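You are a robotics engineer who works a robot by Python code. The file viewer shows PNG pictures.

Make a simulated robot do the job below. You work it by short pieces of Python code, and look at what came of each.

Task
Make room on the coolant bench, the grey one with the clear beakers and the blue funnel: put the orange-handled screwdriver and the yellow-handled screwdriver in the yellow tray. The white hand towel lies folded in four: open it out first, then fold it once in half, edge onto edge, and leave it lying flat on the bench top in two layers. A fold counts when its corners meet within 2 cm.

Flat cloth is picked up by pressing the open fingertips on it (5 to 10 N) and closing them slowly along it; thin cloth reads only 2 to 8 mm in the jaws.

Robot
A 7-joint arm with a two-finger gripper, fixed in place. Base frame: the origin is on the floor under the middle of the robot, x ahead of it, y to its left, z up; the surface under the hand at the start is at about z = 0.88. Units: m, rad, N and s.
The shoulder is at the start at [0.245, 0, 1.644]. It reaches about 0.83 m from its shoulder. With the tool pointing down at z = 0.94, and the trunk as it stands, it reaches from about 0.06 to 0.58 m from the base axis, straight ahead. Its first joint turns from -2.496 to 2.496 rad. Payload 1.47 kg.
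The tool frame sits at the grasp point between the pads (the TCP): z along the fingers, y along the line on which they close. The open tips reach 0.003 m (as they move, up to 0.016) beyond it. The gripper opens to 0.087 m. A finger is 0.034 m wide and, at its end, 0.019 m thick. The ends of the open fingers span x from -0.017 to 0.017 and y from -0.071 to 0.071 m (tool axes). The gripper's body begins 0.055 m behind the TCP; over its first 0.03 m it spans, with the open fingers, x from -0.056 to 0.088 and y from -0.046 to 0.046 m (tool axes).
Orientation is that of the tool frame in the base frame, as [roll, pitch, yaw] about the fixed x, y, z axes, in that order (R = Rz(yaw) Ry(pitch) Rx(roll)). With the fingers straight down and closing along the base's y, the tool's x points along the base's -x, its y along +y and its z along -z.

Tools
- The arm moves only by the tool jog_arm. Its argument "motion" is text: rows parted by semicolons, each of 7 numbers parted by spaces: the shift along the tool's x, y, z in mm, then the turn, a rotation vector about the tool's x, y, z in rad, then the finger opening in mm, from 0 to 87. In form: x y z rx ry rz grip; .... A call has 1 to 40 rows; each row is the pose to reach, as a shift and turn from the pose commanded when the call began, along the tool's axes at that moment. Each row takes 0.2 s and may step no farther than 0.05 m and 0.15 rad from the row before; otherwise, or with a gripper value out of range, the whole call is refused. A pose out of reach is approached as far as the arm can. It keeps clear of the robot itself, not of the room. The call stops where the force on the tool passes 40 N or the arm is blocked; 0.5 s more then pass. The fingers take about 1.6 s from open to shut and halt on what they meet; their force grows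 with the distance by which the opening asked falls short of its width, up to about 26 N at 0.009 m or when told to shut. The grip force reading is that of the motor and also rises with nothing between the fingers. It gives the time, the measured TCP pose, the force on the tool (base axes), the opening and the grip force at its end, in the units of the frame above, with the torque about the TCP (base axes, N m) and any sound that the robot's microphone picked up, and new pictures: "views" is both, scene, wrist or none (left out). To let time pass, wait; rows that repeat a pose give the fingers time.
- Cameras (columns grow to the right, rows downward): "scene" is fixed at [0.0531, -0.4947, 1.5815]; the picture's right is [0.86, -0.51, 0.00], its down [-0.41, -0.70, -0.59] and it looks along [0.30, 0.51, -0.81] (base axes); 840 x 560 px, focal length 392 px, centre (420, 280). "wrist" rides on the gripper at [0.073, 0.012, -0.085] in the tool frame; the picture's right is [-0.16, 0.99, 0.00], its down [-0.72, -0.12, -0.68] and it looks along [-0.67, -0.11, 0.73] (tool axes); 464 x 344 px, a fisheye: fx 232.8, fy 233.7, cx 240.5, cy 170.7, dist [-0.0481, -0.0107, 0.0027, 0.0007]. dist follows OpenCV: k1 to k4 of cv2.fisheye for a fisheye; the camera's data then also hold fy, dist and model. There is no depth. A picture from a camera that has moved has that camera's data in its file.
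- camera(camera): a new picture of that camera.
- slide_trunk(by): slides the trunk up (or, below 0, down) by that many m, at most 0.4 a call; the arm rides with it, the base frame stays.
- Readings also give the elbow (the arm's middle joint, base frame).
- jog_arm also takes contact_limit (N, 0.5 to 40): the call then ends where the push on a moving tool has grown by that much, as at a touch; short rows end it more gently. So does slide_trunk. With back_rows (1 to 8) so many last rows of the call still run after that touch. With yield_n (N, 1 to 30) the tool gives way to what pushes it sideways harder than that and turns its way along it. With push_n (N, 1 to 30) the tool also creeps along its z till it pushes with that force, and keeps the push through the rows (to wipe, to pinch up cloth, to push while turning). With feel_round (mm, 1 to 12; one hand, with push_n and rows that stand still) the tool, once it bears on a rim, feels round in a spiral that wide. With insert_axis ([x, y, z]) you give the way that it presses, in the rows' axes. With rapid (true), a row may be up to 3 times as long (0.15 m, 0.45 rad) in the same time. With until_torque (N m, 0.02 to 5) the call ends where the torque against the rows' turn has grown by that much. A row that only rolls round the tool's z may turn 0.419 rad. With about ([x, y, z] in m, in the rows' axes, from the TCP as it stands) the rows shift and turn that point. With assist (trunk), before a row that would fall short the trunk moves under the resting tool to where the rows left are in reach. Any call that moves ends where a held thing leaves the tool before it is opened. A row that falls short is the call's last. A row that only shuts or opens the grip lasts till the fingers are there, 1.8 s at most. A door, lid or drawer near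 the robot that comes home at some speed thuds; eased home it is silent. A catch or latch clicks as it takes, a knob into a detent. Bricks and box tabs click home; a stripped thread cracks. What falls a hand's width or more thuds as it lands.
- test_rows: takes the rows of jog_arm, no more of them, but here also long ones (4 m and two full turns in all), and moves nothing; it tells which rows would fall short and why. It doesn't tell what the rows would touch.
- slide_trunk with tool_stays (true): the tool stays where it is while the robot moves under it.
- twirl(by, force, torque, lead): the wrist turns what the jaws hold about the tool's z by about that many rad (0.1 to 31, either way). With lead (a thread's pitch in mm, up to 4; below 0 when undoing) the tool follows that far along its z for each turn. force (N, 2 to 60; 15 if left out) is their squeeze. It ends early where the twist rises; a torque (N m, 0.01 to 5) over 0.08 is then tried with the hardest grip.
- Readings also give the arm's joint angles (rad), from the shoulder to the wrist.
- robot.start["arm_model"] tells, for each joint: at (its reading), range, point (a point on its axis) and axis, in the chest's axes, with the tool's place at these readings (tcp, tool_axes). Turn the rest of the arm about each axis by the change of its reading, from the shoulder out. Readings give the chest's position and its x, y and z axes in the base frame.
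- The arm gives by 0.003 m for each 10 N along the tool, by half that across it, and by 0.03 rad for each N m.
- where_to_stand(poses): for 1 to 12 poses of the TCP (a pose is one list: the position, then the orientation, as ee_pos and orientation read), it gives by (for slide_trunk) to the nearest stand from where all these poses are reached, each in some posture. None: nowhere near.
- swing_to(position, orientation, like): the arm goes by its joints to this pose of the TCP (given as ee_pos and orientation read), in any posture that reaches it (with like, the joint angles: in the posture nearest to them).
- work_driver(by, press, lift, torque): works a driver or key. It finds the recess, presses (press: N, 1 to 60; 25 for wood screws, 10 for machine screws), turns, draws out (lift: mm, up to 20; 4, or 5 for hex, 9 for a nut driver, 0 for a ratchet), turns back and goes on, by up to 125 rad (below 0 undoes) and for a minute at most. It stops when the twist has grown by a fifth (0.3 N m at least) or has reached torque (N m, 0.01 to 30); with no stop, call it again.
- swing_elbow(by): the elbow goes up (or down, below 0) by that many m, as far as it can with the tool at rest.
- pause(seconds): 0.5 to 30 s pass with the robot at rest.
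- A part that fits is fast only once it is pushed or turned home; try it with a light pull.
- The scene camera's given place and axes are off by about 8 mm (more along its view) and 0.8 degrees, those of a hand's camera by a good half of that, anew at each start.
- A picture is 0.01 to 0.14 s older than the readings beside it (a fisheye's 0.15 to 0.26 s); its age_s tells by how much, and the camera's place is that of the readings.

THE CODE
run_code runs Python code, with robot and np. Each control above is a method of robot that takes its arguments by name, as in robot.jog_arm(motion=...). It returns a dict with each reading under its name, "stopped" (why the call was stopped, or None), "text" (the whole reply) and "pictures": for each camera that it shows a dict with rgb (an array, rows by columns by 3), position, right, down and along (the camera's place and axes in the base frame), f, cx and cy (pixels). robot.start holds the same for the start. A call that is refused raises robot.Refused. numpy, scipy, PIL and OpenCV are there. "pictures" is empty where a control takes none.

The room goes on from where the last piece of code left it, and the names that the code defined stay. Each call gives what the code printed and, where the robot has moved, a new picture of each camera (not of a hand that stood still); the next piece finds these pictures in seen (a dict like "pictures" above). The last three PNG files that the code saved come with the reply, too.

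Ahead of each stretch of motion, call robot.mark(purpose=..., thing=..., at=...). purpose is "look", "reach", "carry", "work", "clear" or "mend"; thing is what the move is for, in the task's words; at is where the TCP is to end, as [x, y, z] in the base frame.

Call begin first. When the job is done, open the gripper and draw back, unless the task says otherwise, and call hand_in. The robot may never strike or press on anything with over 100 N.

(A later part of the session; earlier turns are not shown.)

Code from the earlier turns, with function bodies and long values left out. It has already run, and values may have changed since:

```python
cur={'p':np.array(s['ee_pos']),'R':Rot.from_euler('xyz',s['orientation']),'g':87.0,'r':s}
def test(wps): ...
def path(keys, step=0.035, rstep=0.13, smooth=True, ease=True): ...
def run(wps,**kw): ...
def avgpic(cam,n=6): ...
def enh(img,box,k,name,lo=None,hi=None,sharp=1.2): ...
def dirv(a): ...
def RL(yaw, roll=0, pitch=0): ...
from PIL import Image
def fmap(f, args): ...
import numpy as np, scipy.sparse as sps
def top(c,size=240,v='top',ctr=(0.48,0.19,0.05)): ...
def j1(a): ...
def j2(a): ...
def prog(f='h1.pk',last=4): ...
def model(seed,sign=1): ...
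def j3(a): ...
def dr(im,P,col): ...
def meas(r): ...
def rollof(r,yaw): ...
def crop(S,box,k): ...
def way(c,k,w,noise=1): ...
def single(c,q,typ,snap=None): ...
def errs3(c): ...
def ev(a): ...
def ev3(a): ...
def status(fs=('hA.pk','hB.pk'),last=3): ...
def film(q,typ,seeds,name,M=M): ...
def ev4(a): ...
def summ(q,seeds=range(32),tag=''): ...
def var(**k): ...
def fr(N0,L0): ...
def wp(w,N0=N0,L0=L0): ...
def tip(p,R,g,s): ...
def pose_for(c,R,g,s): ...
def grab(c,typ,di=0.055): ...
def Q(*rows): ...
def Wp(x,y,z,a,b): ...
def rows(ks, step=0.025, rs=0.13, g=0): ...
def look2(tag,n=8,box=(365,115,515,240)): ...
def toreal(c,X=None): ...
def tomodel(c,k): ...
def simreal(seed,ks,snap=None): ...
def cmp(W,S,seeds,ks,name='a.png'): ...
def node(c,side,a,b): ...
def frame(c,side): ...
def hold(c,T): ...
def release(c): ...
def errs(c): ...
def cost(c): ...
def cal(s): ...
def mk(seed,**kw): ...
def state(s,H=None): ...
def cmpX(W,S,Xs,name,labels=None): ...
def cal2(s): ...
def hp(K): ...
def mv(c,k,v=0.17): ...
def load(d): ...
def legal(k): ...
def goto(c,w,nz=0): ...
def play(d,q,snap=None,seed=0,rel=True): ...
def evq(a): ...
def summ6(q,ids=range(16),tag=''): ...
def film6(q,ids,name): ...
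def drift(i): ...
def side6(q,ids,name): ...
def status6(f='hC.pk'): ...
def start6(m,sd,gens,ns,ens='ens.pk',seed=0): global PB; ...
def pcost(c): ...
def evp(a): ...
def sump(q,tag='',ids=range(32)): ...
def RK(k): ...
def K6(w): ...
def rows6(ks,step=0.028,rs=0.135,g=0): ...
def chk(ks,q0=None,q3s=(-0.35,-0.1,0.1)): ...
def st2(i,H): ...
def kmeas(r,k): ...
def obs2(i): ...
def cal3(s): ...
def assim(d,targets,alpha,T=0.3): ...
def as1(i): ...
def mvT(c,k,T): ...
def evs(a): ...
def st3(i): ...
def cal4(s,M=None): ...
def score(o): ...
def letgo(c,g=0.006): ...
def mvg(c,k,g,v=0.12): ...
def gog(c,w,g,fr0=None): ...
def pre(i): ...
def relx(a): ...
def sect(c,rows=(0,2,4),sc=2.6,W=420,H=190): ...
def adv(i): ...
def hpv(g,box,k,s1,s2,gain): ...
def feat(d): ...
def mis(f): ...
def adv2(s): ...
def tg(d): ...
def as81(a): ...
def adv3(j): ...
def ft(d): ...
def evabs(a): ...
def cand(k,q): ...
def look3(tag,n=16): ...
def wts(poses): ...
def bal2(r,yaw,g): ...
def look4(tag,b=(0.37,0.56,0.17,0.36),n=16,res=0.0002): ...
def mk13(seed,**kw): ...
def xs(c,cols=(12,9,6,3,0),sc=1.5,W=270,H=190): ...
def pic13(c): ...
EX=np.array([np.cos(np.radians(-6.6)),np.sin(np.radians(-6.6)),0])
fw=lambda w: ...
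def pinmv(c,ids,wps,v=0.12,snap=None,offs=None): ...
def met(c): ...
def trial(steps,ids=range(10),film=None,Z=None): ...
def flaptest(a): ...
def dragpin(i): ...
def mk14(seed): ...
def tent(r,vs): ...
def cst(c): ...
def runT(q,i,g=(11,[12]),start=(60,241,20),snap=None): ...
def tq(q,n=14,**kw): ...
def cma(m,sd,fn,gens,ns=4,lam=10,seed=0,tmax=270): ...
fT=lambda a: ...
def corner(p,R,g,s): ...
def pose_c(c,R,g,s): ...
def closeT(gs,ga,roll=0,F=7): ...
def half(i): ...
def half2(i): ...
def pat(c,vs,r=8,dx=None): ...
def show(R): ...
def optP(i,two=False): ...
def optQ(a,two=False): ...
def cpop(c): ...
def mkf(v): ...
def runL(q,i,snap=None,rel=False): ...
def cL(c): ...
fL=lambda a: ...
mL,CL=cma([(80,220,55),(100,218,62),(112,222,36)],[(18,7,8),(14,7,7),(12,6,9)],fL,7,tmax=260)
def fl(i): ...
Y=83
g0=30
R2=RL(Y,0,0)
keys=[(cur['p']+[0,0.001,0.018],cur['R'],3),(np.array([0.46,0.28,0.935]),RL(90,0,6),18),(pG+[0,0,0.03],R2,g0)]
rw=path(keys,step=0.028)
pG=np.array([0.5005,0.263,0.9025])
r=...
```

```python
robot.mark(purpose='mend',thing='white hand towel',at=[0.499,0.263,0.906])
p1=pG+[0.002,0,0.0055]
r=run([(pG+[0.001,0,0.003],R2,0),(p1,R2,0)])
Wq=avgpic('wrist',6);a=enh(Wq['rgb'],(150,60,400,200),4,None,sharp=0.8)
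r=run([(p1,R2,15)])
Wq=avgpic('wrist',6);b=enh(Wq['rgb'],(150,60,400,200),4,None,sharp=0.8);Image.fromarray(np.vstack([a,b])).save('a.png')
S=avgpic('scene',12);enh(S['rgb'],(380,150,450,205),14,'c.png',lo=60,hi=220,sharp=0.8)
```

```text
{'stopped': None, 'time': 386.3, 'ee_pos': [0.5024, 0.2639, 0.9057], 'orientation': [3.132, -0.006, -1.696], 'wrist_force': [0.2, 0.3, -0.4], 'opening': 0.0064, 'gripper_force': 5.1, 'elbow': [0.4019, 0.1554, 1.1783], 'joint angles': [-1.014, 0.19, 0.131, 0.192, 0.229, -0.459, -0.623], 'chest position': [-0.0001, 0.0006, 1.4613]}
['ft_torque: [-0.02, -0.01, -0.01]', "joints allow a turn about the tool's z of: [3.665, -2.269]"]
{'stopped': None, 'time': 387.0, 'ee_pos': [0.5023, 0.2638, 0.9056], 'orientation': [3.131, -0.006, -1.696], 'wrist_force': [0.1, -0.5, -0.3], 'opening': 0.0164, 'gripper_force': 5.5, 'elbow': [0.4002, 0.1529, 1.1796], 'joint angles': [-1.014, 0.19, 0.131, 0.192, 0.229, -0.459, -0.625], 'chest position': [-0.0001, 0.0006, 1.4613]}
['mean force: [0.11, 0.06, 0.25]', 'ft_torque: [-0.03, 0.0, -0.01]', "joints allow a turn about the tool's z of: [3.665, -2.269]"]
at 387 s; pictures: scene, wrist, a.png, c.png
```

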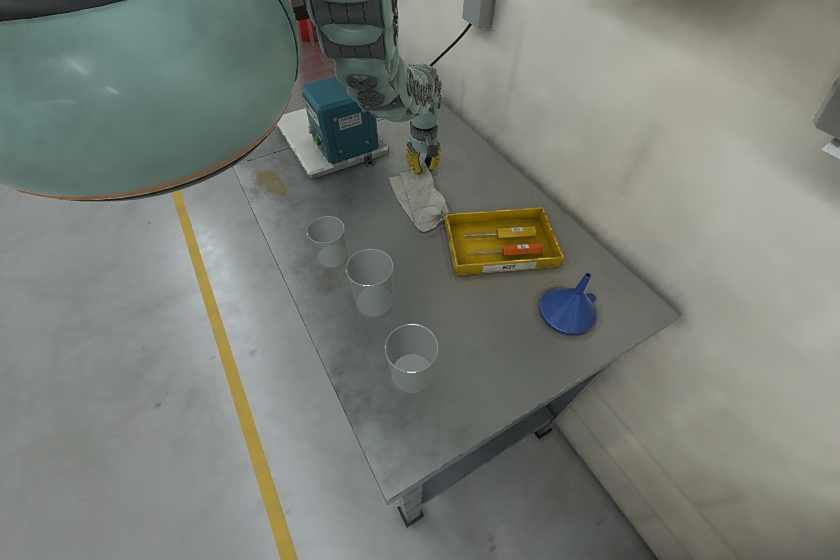

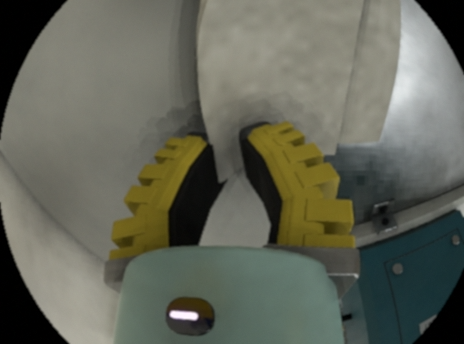

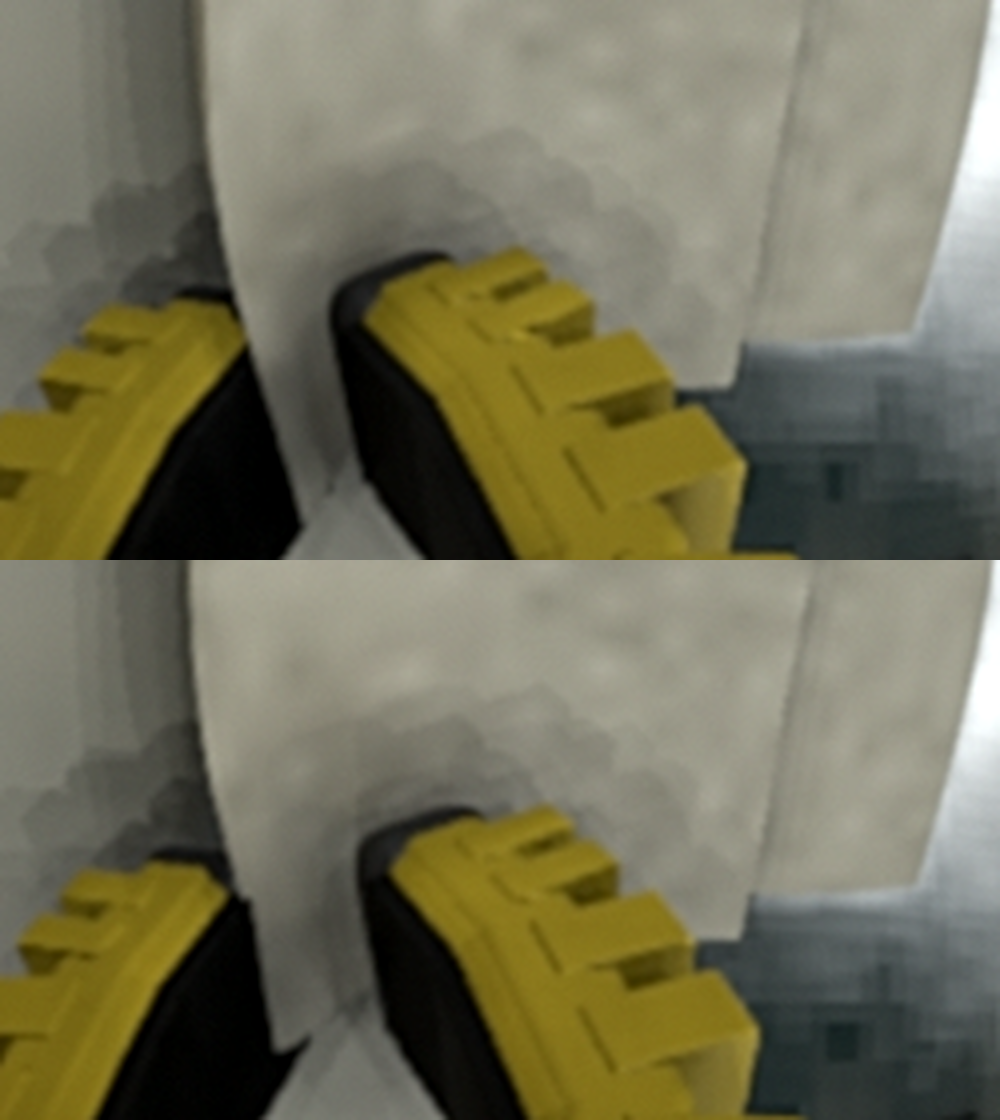

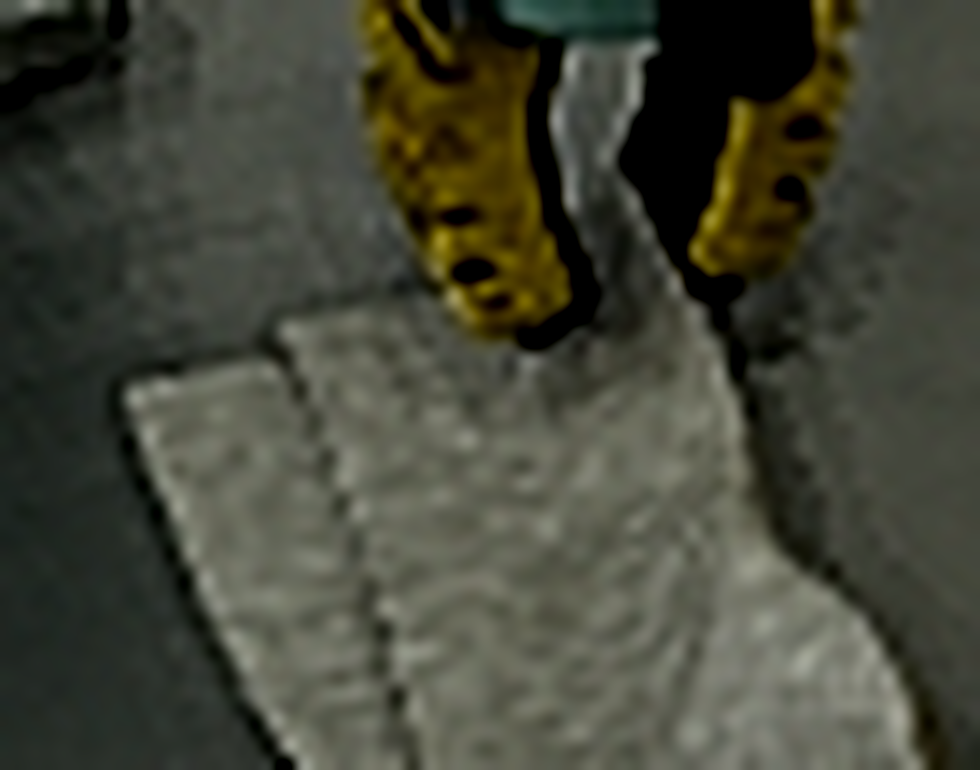

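```python
p1=p1+[0.001,0,-0.001]
r=run([(p1,R2,0)])
Wq=avgpic('wrist',6);enh(Wq['rgb'],(150,60,400,200),5,'a.png',sharp=0.8)
S=avgpic('scene',12);enh(S['rgb'],(380,150,450,205),14,'c.png',lo=60,hi=220,sharp=0.8)
```

```text
{'stopped': None, 'time': 388.0, 'ee_pos': [0.5022, 0.264, 0.9047], 'orientation': [3.131, -0.006, -1.696], 'wrist_force': [0.1, -0.3, -0.1], 'opening': 0.0, 'gripper_force': 21.1, 'elbow': [0.4034, 0.1567, 1.1802], 'joint angles': [-1.014, 0.195, 0.131, 0.185, 0.229, -0.454, -0.63], 'chest position': [-0.0001, 0.0006, 1.4613]}
['ft_torque: [-0.01, -0.03, 0.01]', "joints allow a turn about the tool's z of: [3.665, -2.269]"]
at 390 s; pictures: scene, wrist, a.png, c.png
```

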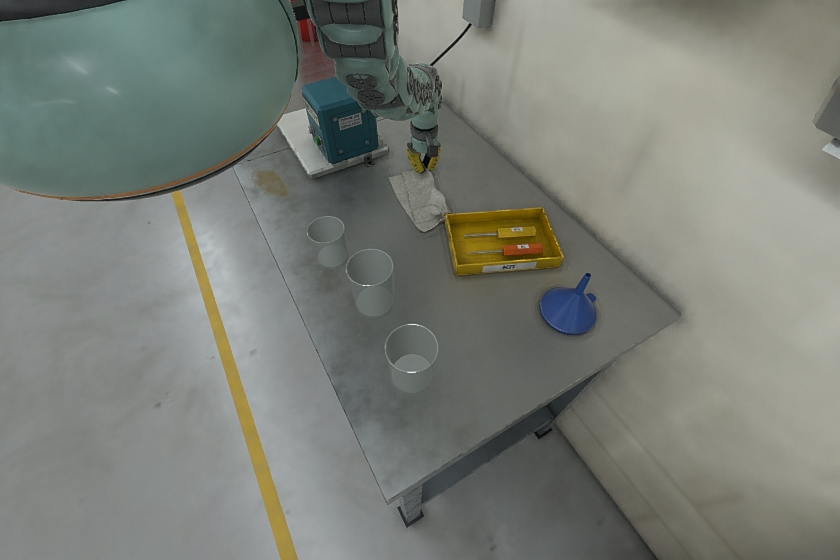

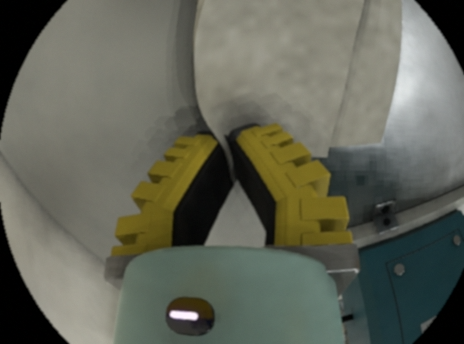

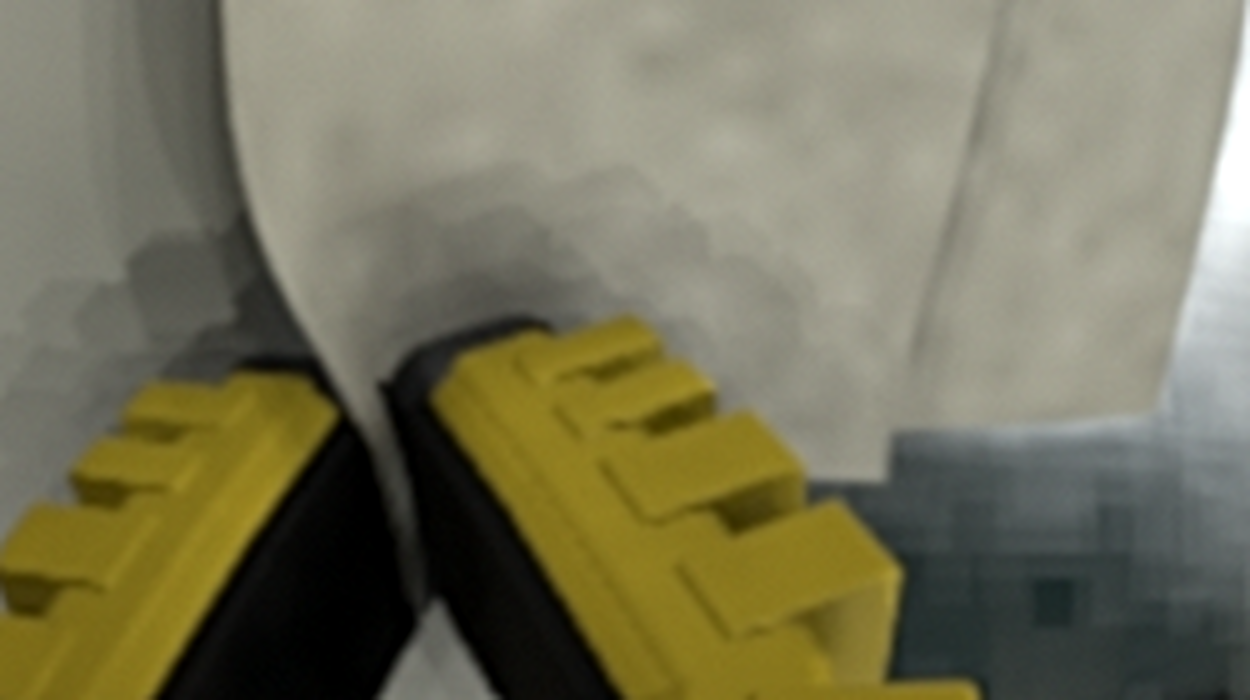

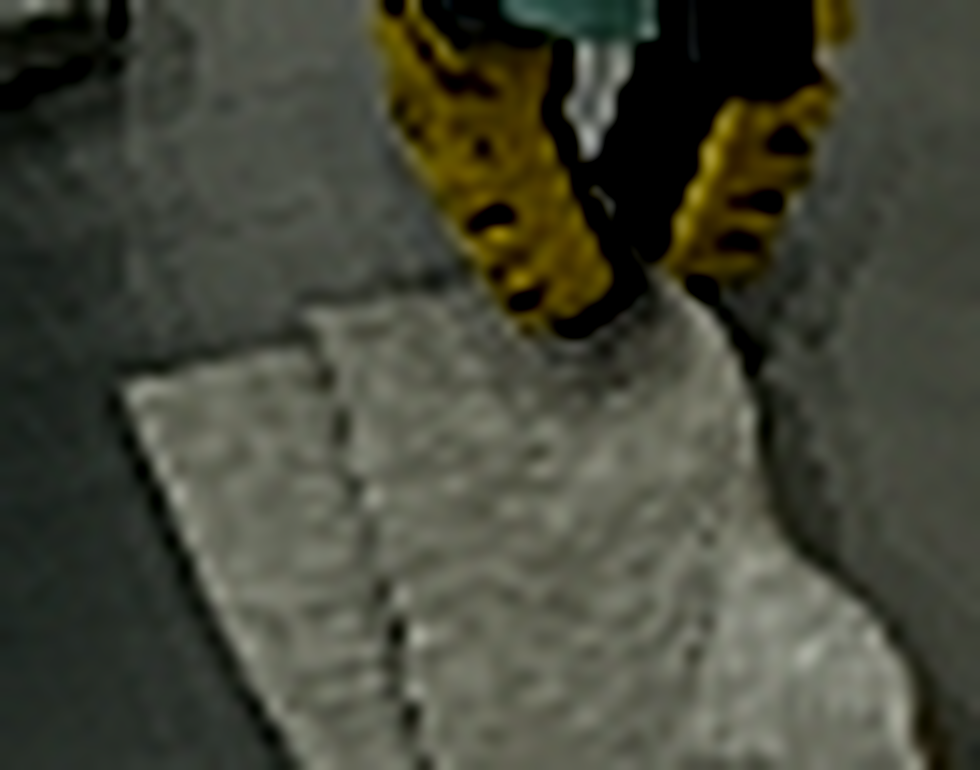

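```python
ex3=dirv(-7);ey3=dirv(83);D=lambda a,b,c:p1+ex3*a/1000+ey3*b/1000+[0,0,c/1000]
robot.mark(purpose='work',thing='white hand towel',at=[float(v) for v in D(-13,-6,49).round(3)])
r=run([(D(*w),R2,0) for w in [(-1,-1,5),(-4,-3,14),(-7,-6,25),(-11,-8,36),(-13,-7,44),(-13,-6,49)]])
look4(100,b=(0.38,0.56,0.15,0.34),res=0.0002,n=10)
```

```text
{'stopped': None, 'time': 391.7, 'ee_pos': [0.4883, 0.2576, 0.9533], 'orientation': [3.132, -0.006, -1.696], 'wrist_force': [-0.6, 0.2, 0.2], 'opening': 0.0, 'gripper_force': 22.6, 'elbow': [0.3883, 0.1301, 1.1807], 'joint angles': [-0.97, 0.134, 0.133, 0.328, 0.251, -0.578, -0.543], 'chest position': [-0.0001, 0.0006, 1.4613]}
['ft_torque: [-0.01, -0.01, 0.01]', "joints allow a turn about the tool's z of: [3.84, -2.443]"]
at 395 s; pictures: scene, wrist, a.png, b.png, c.png
```

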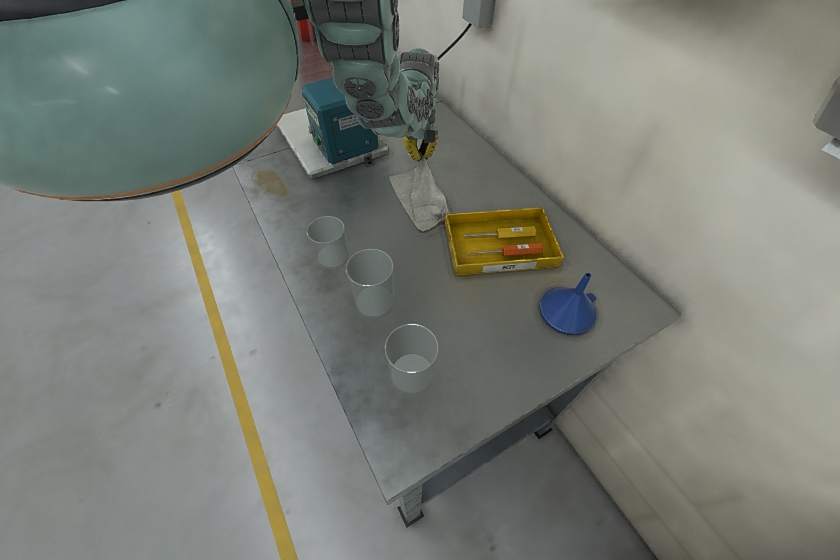

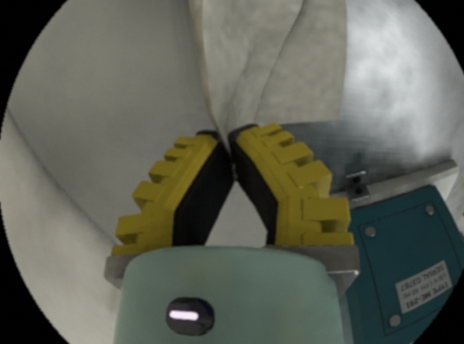

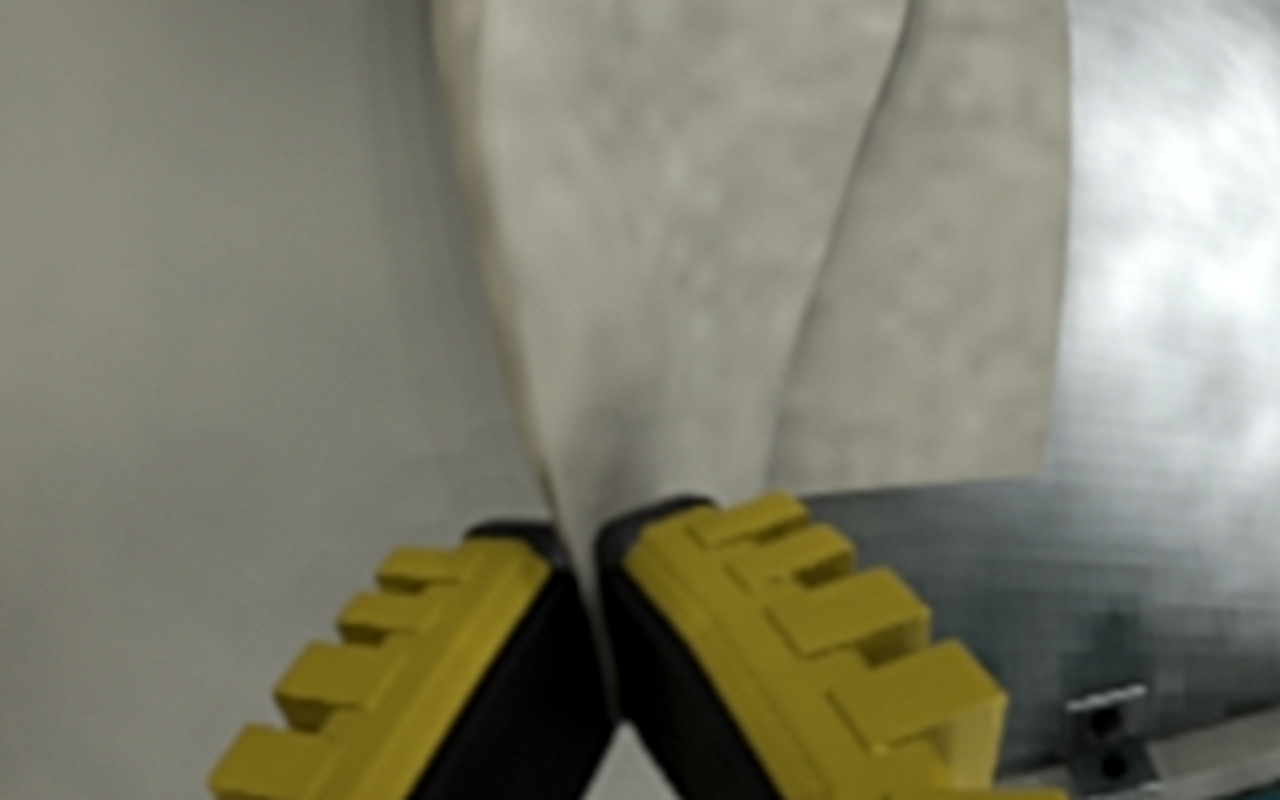

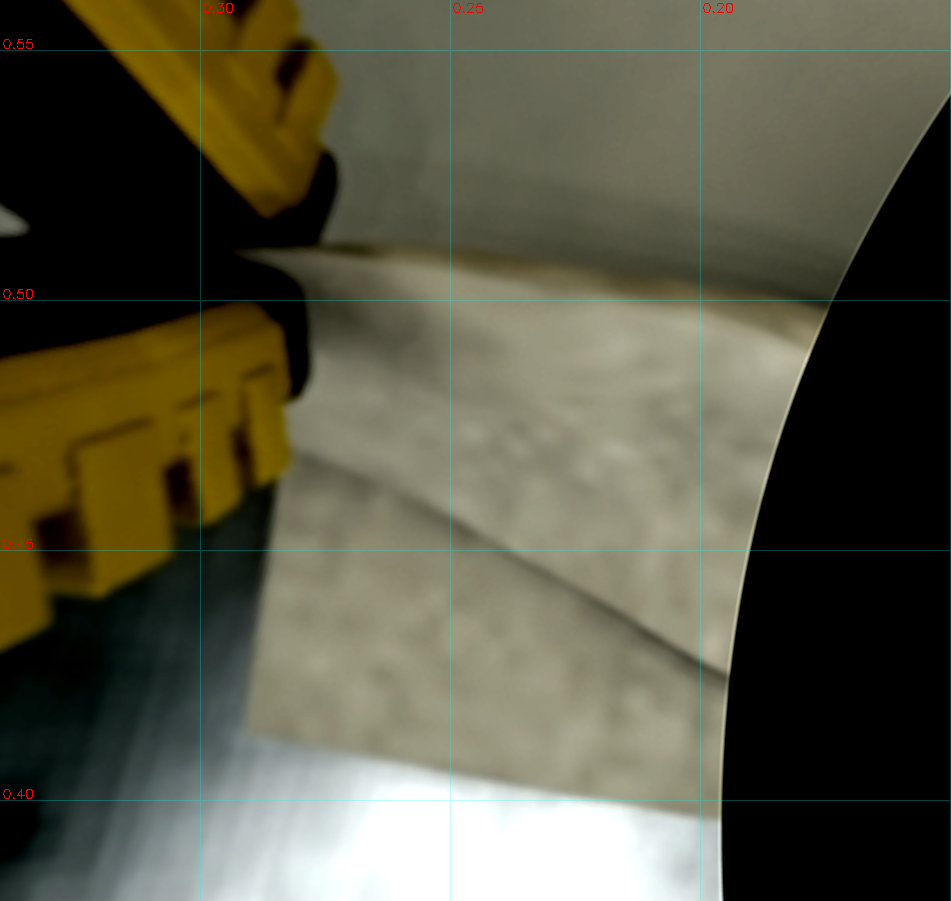

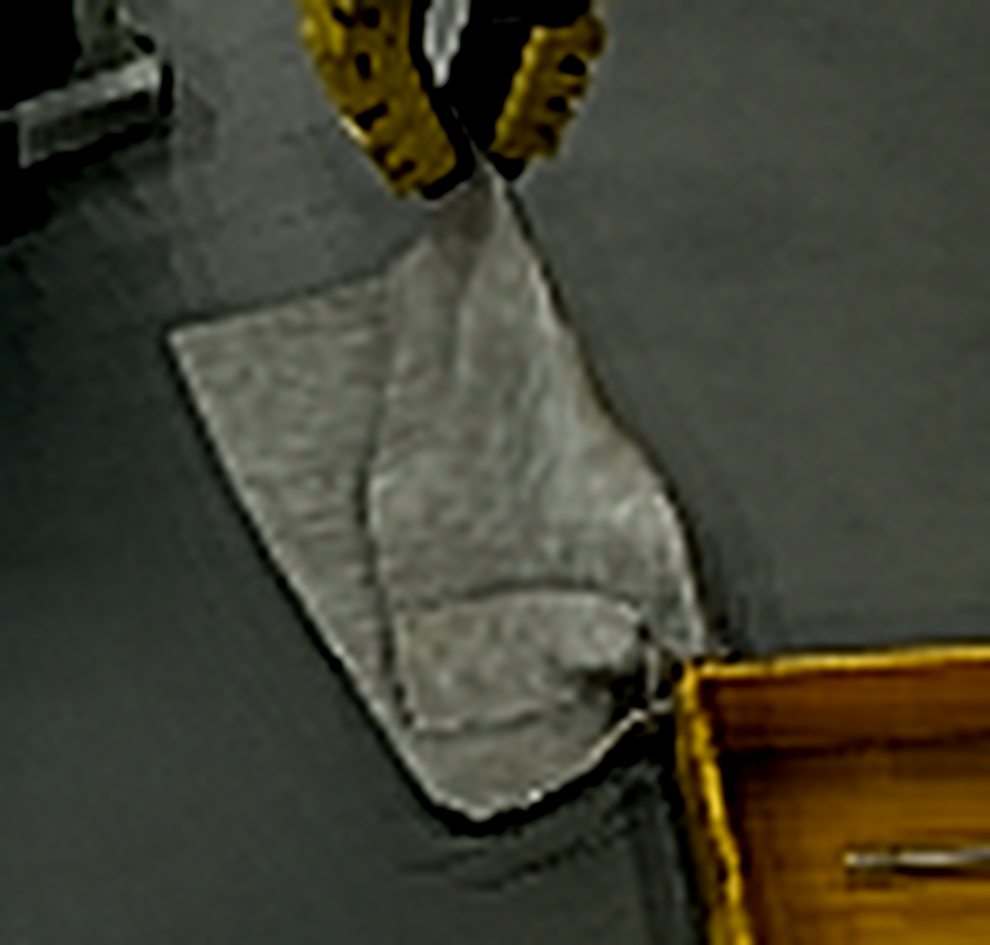

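```python
up=[(79,212,59),(77,214,72)]
ims=[];c=runL(up,1,snap=lambda c:ims.append((pic13(c),met(c))));print([m for _,m in ims])
for dn in ([(99,226,39)],[(95,218,66),(105,224,45)],[(100,218,66),(118,224,42),(108,226,26)],[(92,220,62),(100,226,42),(112,228,25)],[(110,216,70),(125,224,40),(110,228,24)]):
    def f_(i):
        c=runL(up+dn,i);X=c.x.reshape(13,13,3);return np.r_[met(c),(X[12,12]-X[11,12])@EX*1000]
    M=np.array(fmap(f_,list(range(30)))).astype(int);print(dn,'all out',(M[:,4:8].min(1)>110).sum(),'tucked',(M[:,-1]>-5).sum(),'T',np.sort(M[:,2]),'mid',M[:,9].mean().round(),'R',M[:,0].mean().round())
```

```text
[array([ 2,  9, 32, -7, 80, 80, 79, 80, 80, 24, 24]), array([ 2, 10, 35, -7, 84, 82, 80, 80, 80, 22, 56]), array([ 2, 10, 46, -5, 79, 94, 82, 80, 80, 21, 71]), array([  5,  11,  40,  -9, 106, 119, 119, 119, 119,  18,  24])]
[(99, 226, 39)] all out 22 tucked 0 T [31 32 32 32 33 33 33 33 33 33 33 33 33 33 33 33 33 33 33 33 33 35 36 37
 37 44 44 45 45 45] mid 21.0 R 7.0
[(95, 218, 66), (105, 224, 45)] all out 28 tucked 0 T [32 33 33 33 33 33 33 33 33 33 33 33 33 33 33 33 33 33 33 34 34 35 35 37
 44 44 44 45 74 81] mid 22.0 R 6.0
[(100, 218, 66), (118, 224, 42), (108, 226, 26)] all out 26 tucked 1 T [-5 23 28 28 33 33 33 33 34 34 34 34 34 34 34 34 34 34 34 34 35 36 36 38
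 38 42 45 62 68 73] mid 24.0 R 6.0
[(92, 220, 62), (100, 226, 42), (112, 228, 25)] all out 26 tucked 0 T [20 28 33 33 33 33 33 33 33 33 33 33 33 33 33 33 34 34 34 34 34 34 35 44
 44 45 45 73 76 76] mid 22.0 R 7.0
[(110, 216, 70), (125, 224, 40), (110, 228, 24)] all out 25 tucked 1 T [29 33 33 34 35 35 35 35 36 36 43 43 45 49 49 57 58 67 69 73 73 74 74 74
 74 75 75 75 75 76] mid 29.0 R 9.0
at 395 s; pictures: none, as the robot has not moved
```

```python
robot.mark(purpose='work',thing='white hand towel',at=[float(v) for v in D(15,4,18).round(3)])
r=run([(D(*w),R2,0) for w in [(-8,-5,48),(-1,-3,45),(6,-1,41),(11,1,33),(14,3,25),(15,4,18)]])
look4(101,b=(0.38,0.56,0.15,0.34),res=0.0002,n=10)
```

```text
{'stopped': None, 'time': 396.5, 'ee_pos': [0.5172, 0.2657, 0.9208], 'orientation': [3.129, -0.007, -1.695], 'wrist_force': [-0.6, 1.1, 0.4], 'opening': 0.0, 'gripper_force': 21.7, 'elbow': [0.4103, 0.1567, 1.1879], 'joint angles': [-0.99, 0.206, 0.136, 0.192, 0.23, -0.475, -0.656], 'chest position': [-0.0001, 0.0006, 1.4613]}
['ft_torque: [-0.05, 0.0, 0.0]', "joints allow a turn about the tool's z of: [3.665, -2.269]"]
at 400 s; pictures: scene, wrist, a.png, b.png, c.png
```

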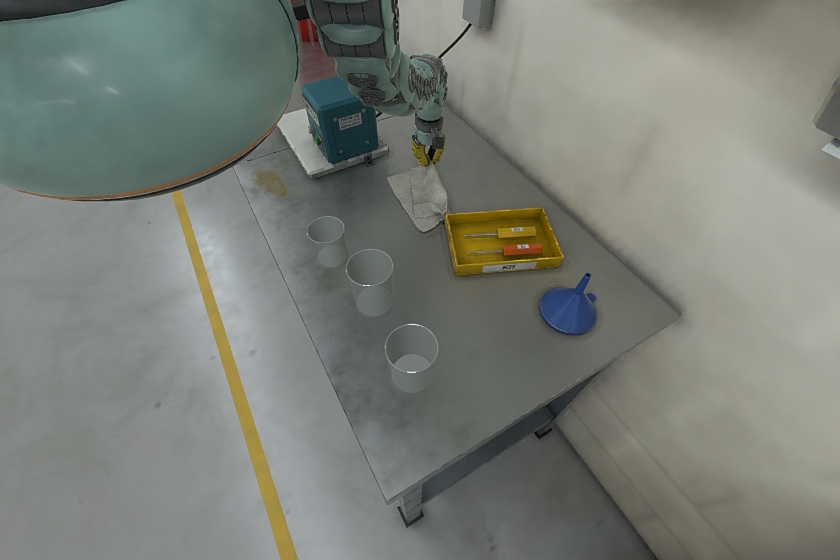

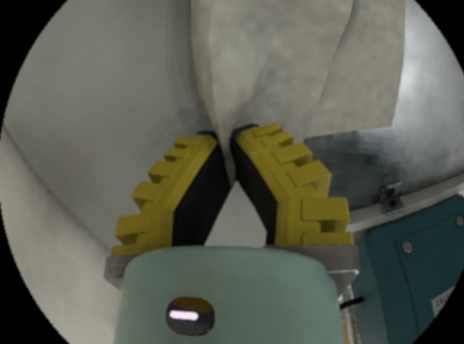

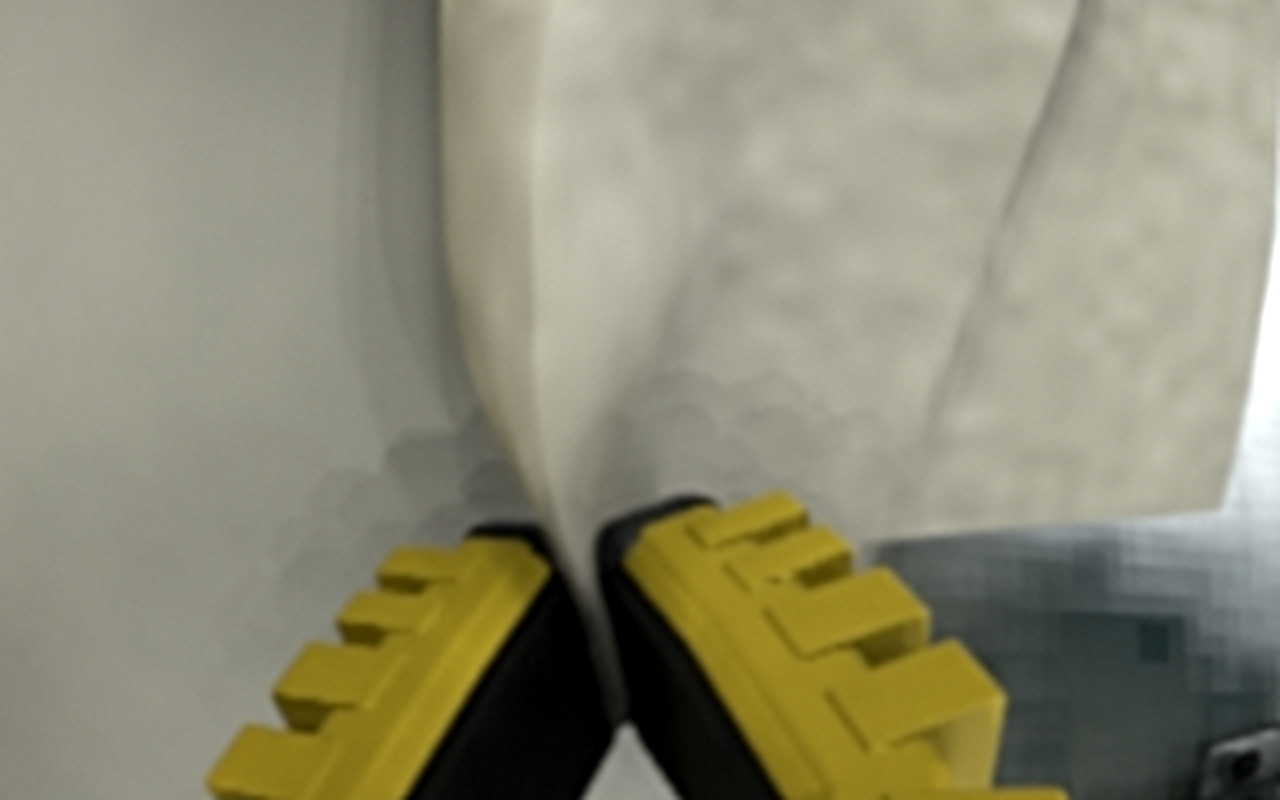

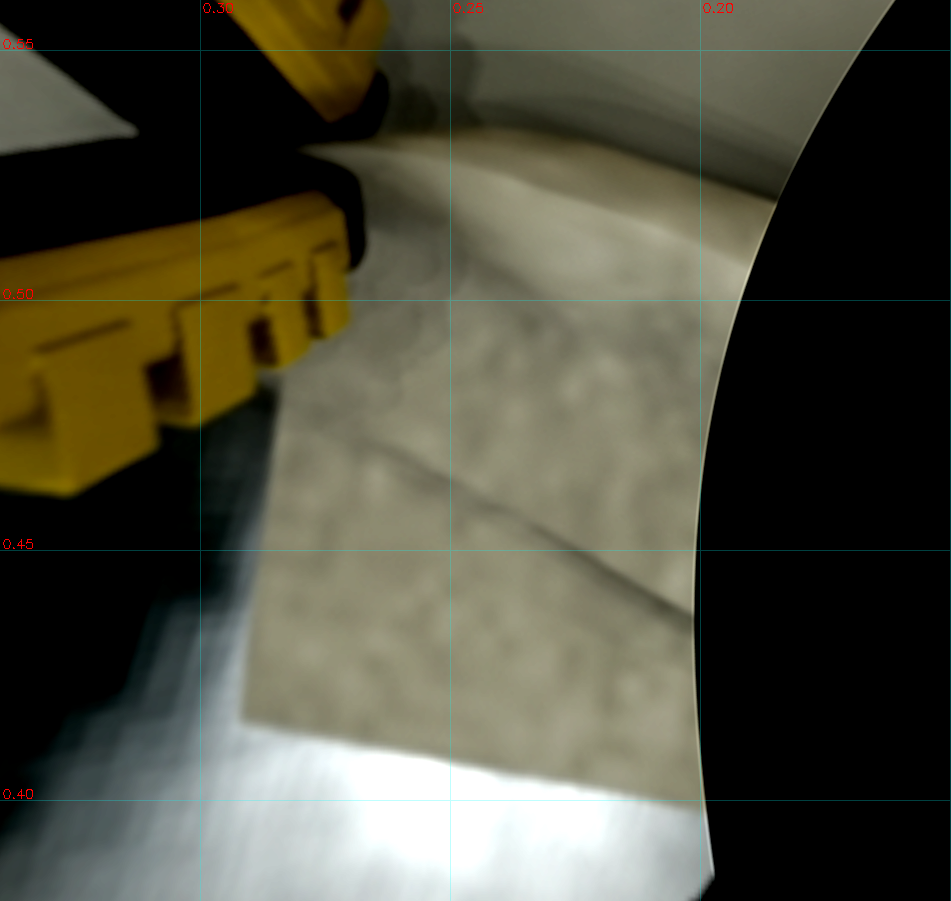

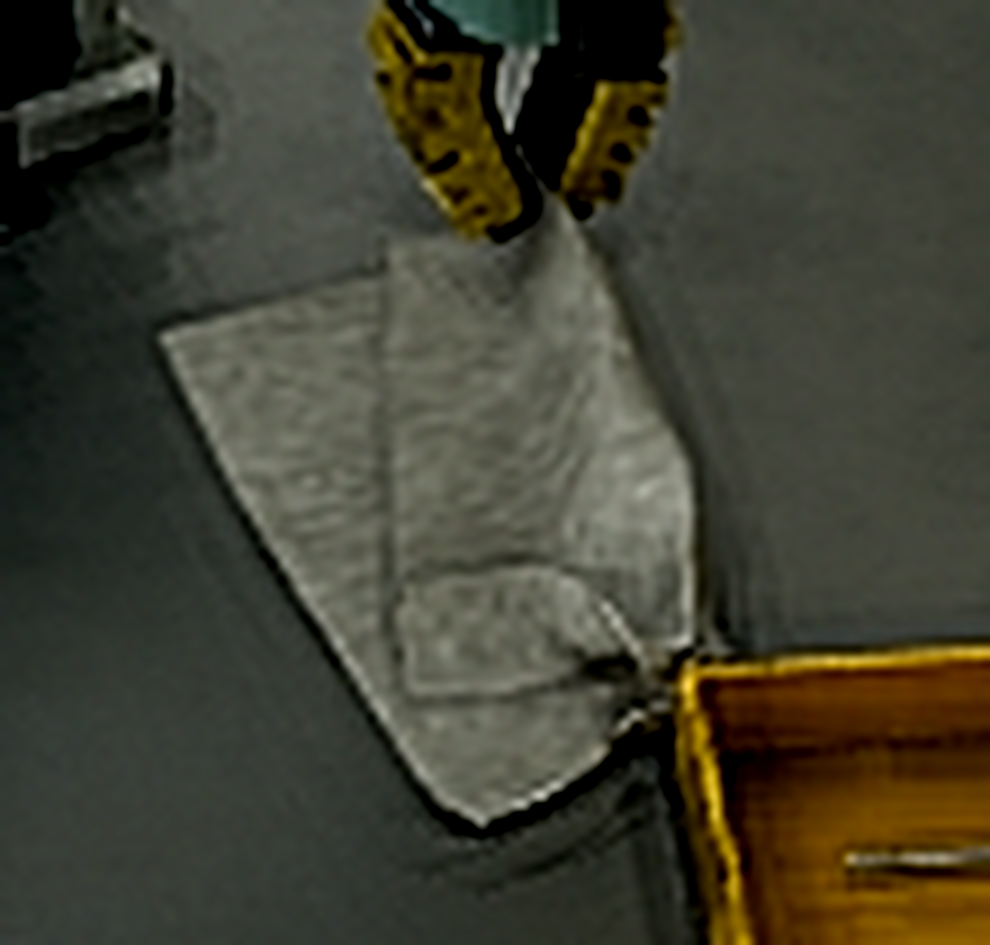

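```python
import inspect,time
print(cur)
look4(102,b=(0.33,0.60,0.0,0.33))
```

```text
{'p': array([0.5172, 0.2657, 0.9208]), 'R': Rotation.from_matrix(array([[-0.12388155, -0.99220704, -0.01336243],
                            [-0.99227232,  0.12396222, -0.00538547],
                            [ 0.00699994,  0.01259201, -0.99989622]])), 'g': 0, 'r': {'stopped': None, 'text': "time: 396.5\nee_pos: [0.5172, 0.2657, 0.9208]\norientation: [3.129, -0.007, -1.695]\nwrist_force: [-0.6, 1.1, 0.4]\nft_torque: [-0.05, 0.0, 0.0]\nopening: 0.0\ngripper_force: 21.7\njoint angles: [-0.99, 0.206, 0.136, 0.192, 0.23, -0.475, -0.656]\nelbow: [0.4103, 0.1567, 1.1879]\njoints allow a turn about the tool's z of: [3.665, -2.269]\ntrunk travel left (down, up): [-0.837, 0.403]\nchest position: [-0.0001, 0.0006, 1.4613]\nchest axes: [[1.0, 0.0, 0.0001], [0.0, 1.0, 0.0001], [-0.0001, -0.0001, 1.0]]", 'time': 396.5, 'ee_pos': [0.5172, 0.2657, 0.9208], 'orientation': [3.129, -0.007, -1.695], 'wrist_force': [-0.6, 1.1, 0.4], 'ft_torque': [-0.05, 0.0, 0.0], 'opening': 0.0, 'gripper_force': 21.7, 'joint angles': [-0.99, 0.206, 0.136, 0.192, 0.23, -0.475, -0.656], 'elbow': [0.4103, 0.1567, 1.1879], "joints allow a turn about the tool's z of": [3.665, -2.269], 'trunk travel left (down, up)': [-0.837, 0.403], 'chest position': [-0.0001, 0.0006, 1.4613], 'chest axes': [[1.0, 0.0, 0.0001], [0.0, 1.0, 0.0001], [-0.0001, -0.0001, 1.0]], 'pictures': {}}}
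at 408 s; pictures: a.png, b.png, c.png
```

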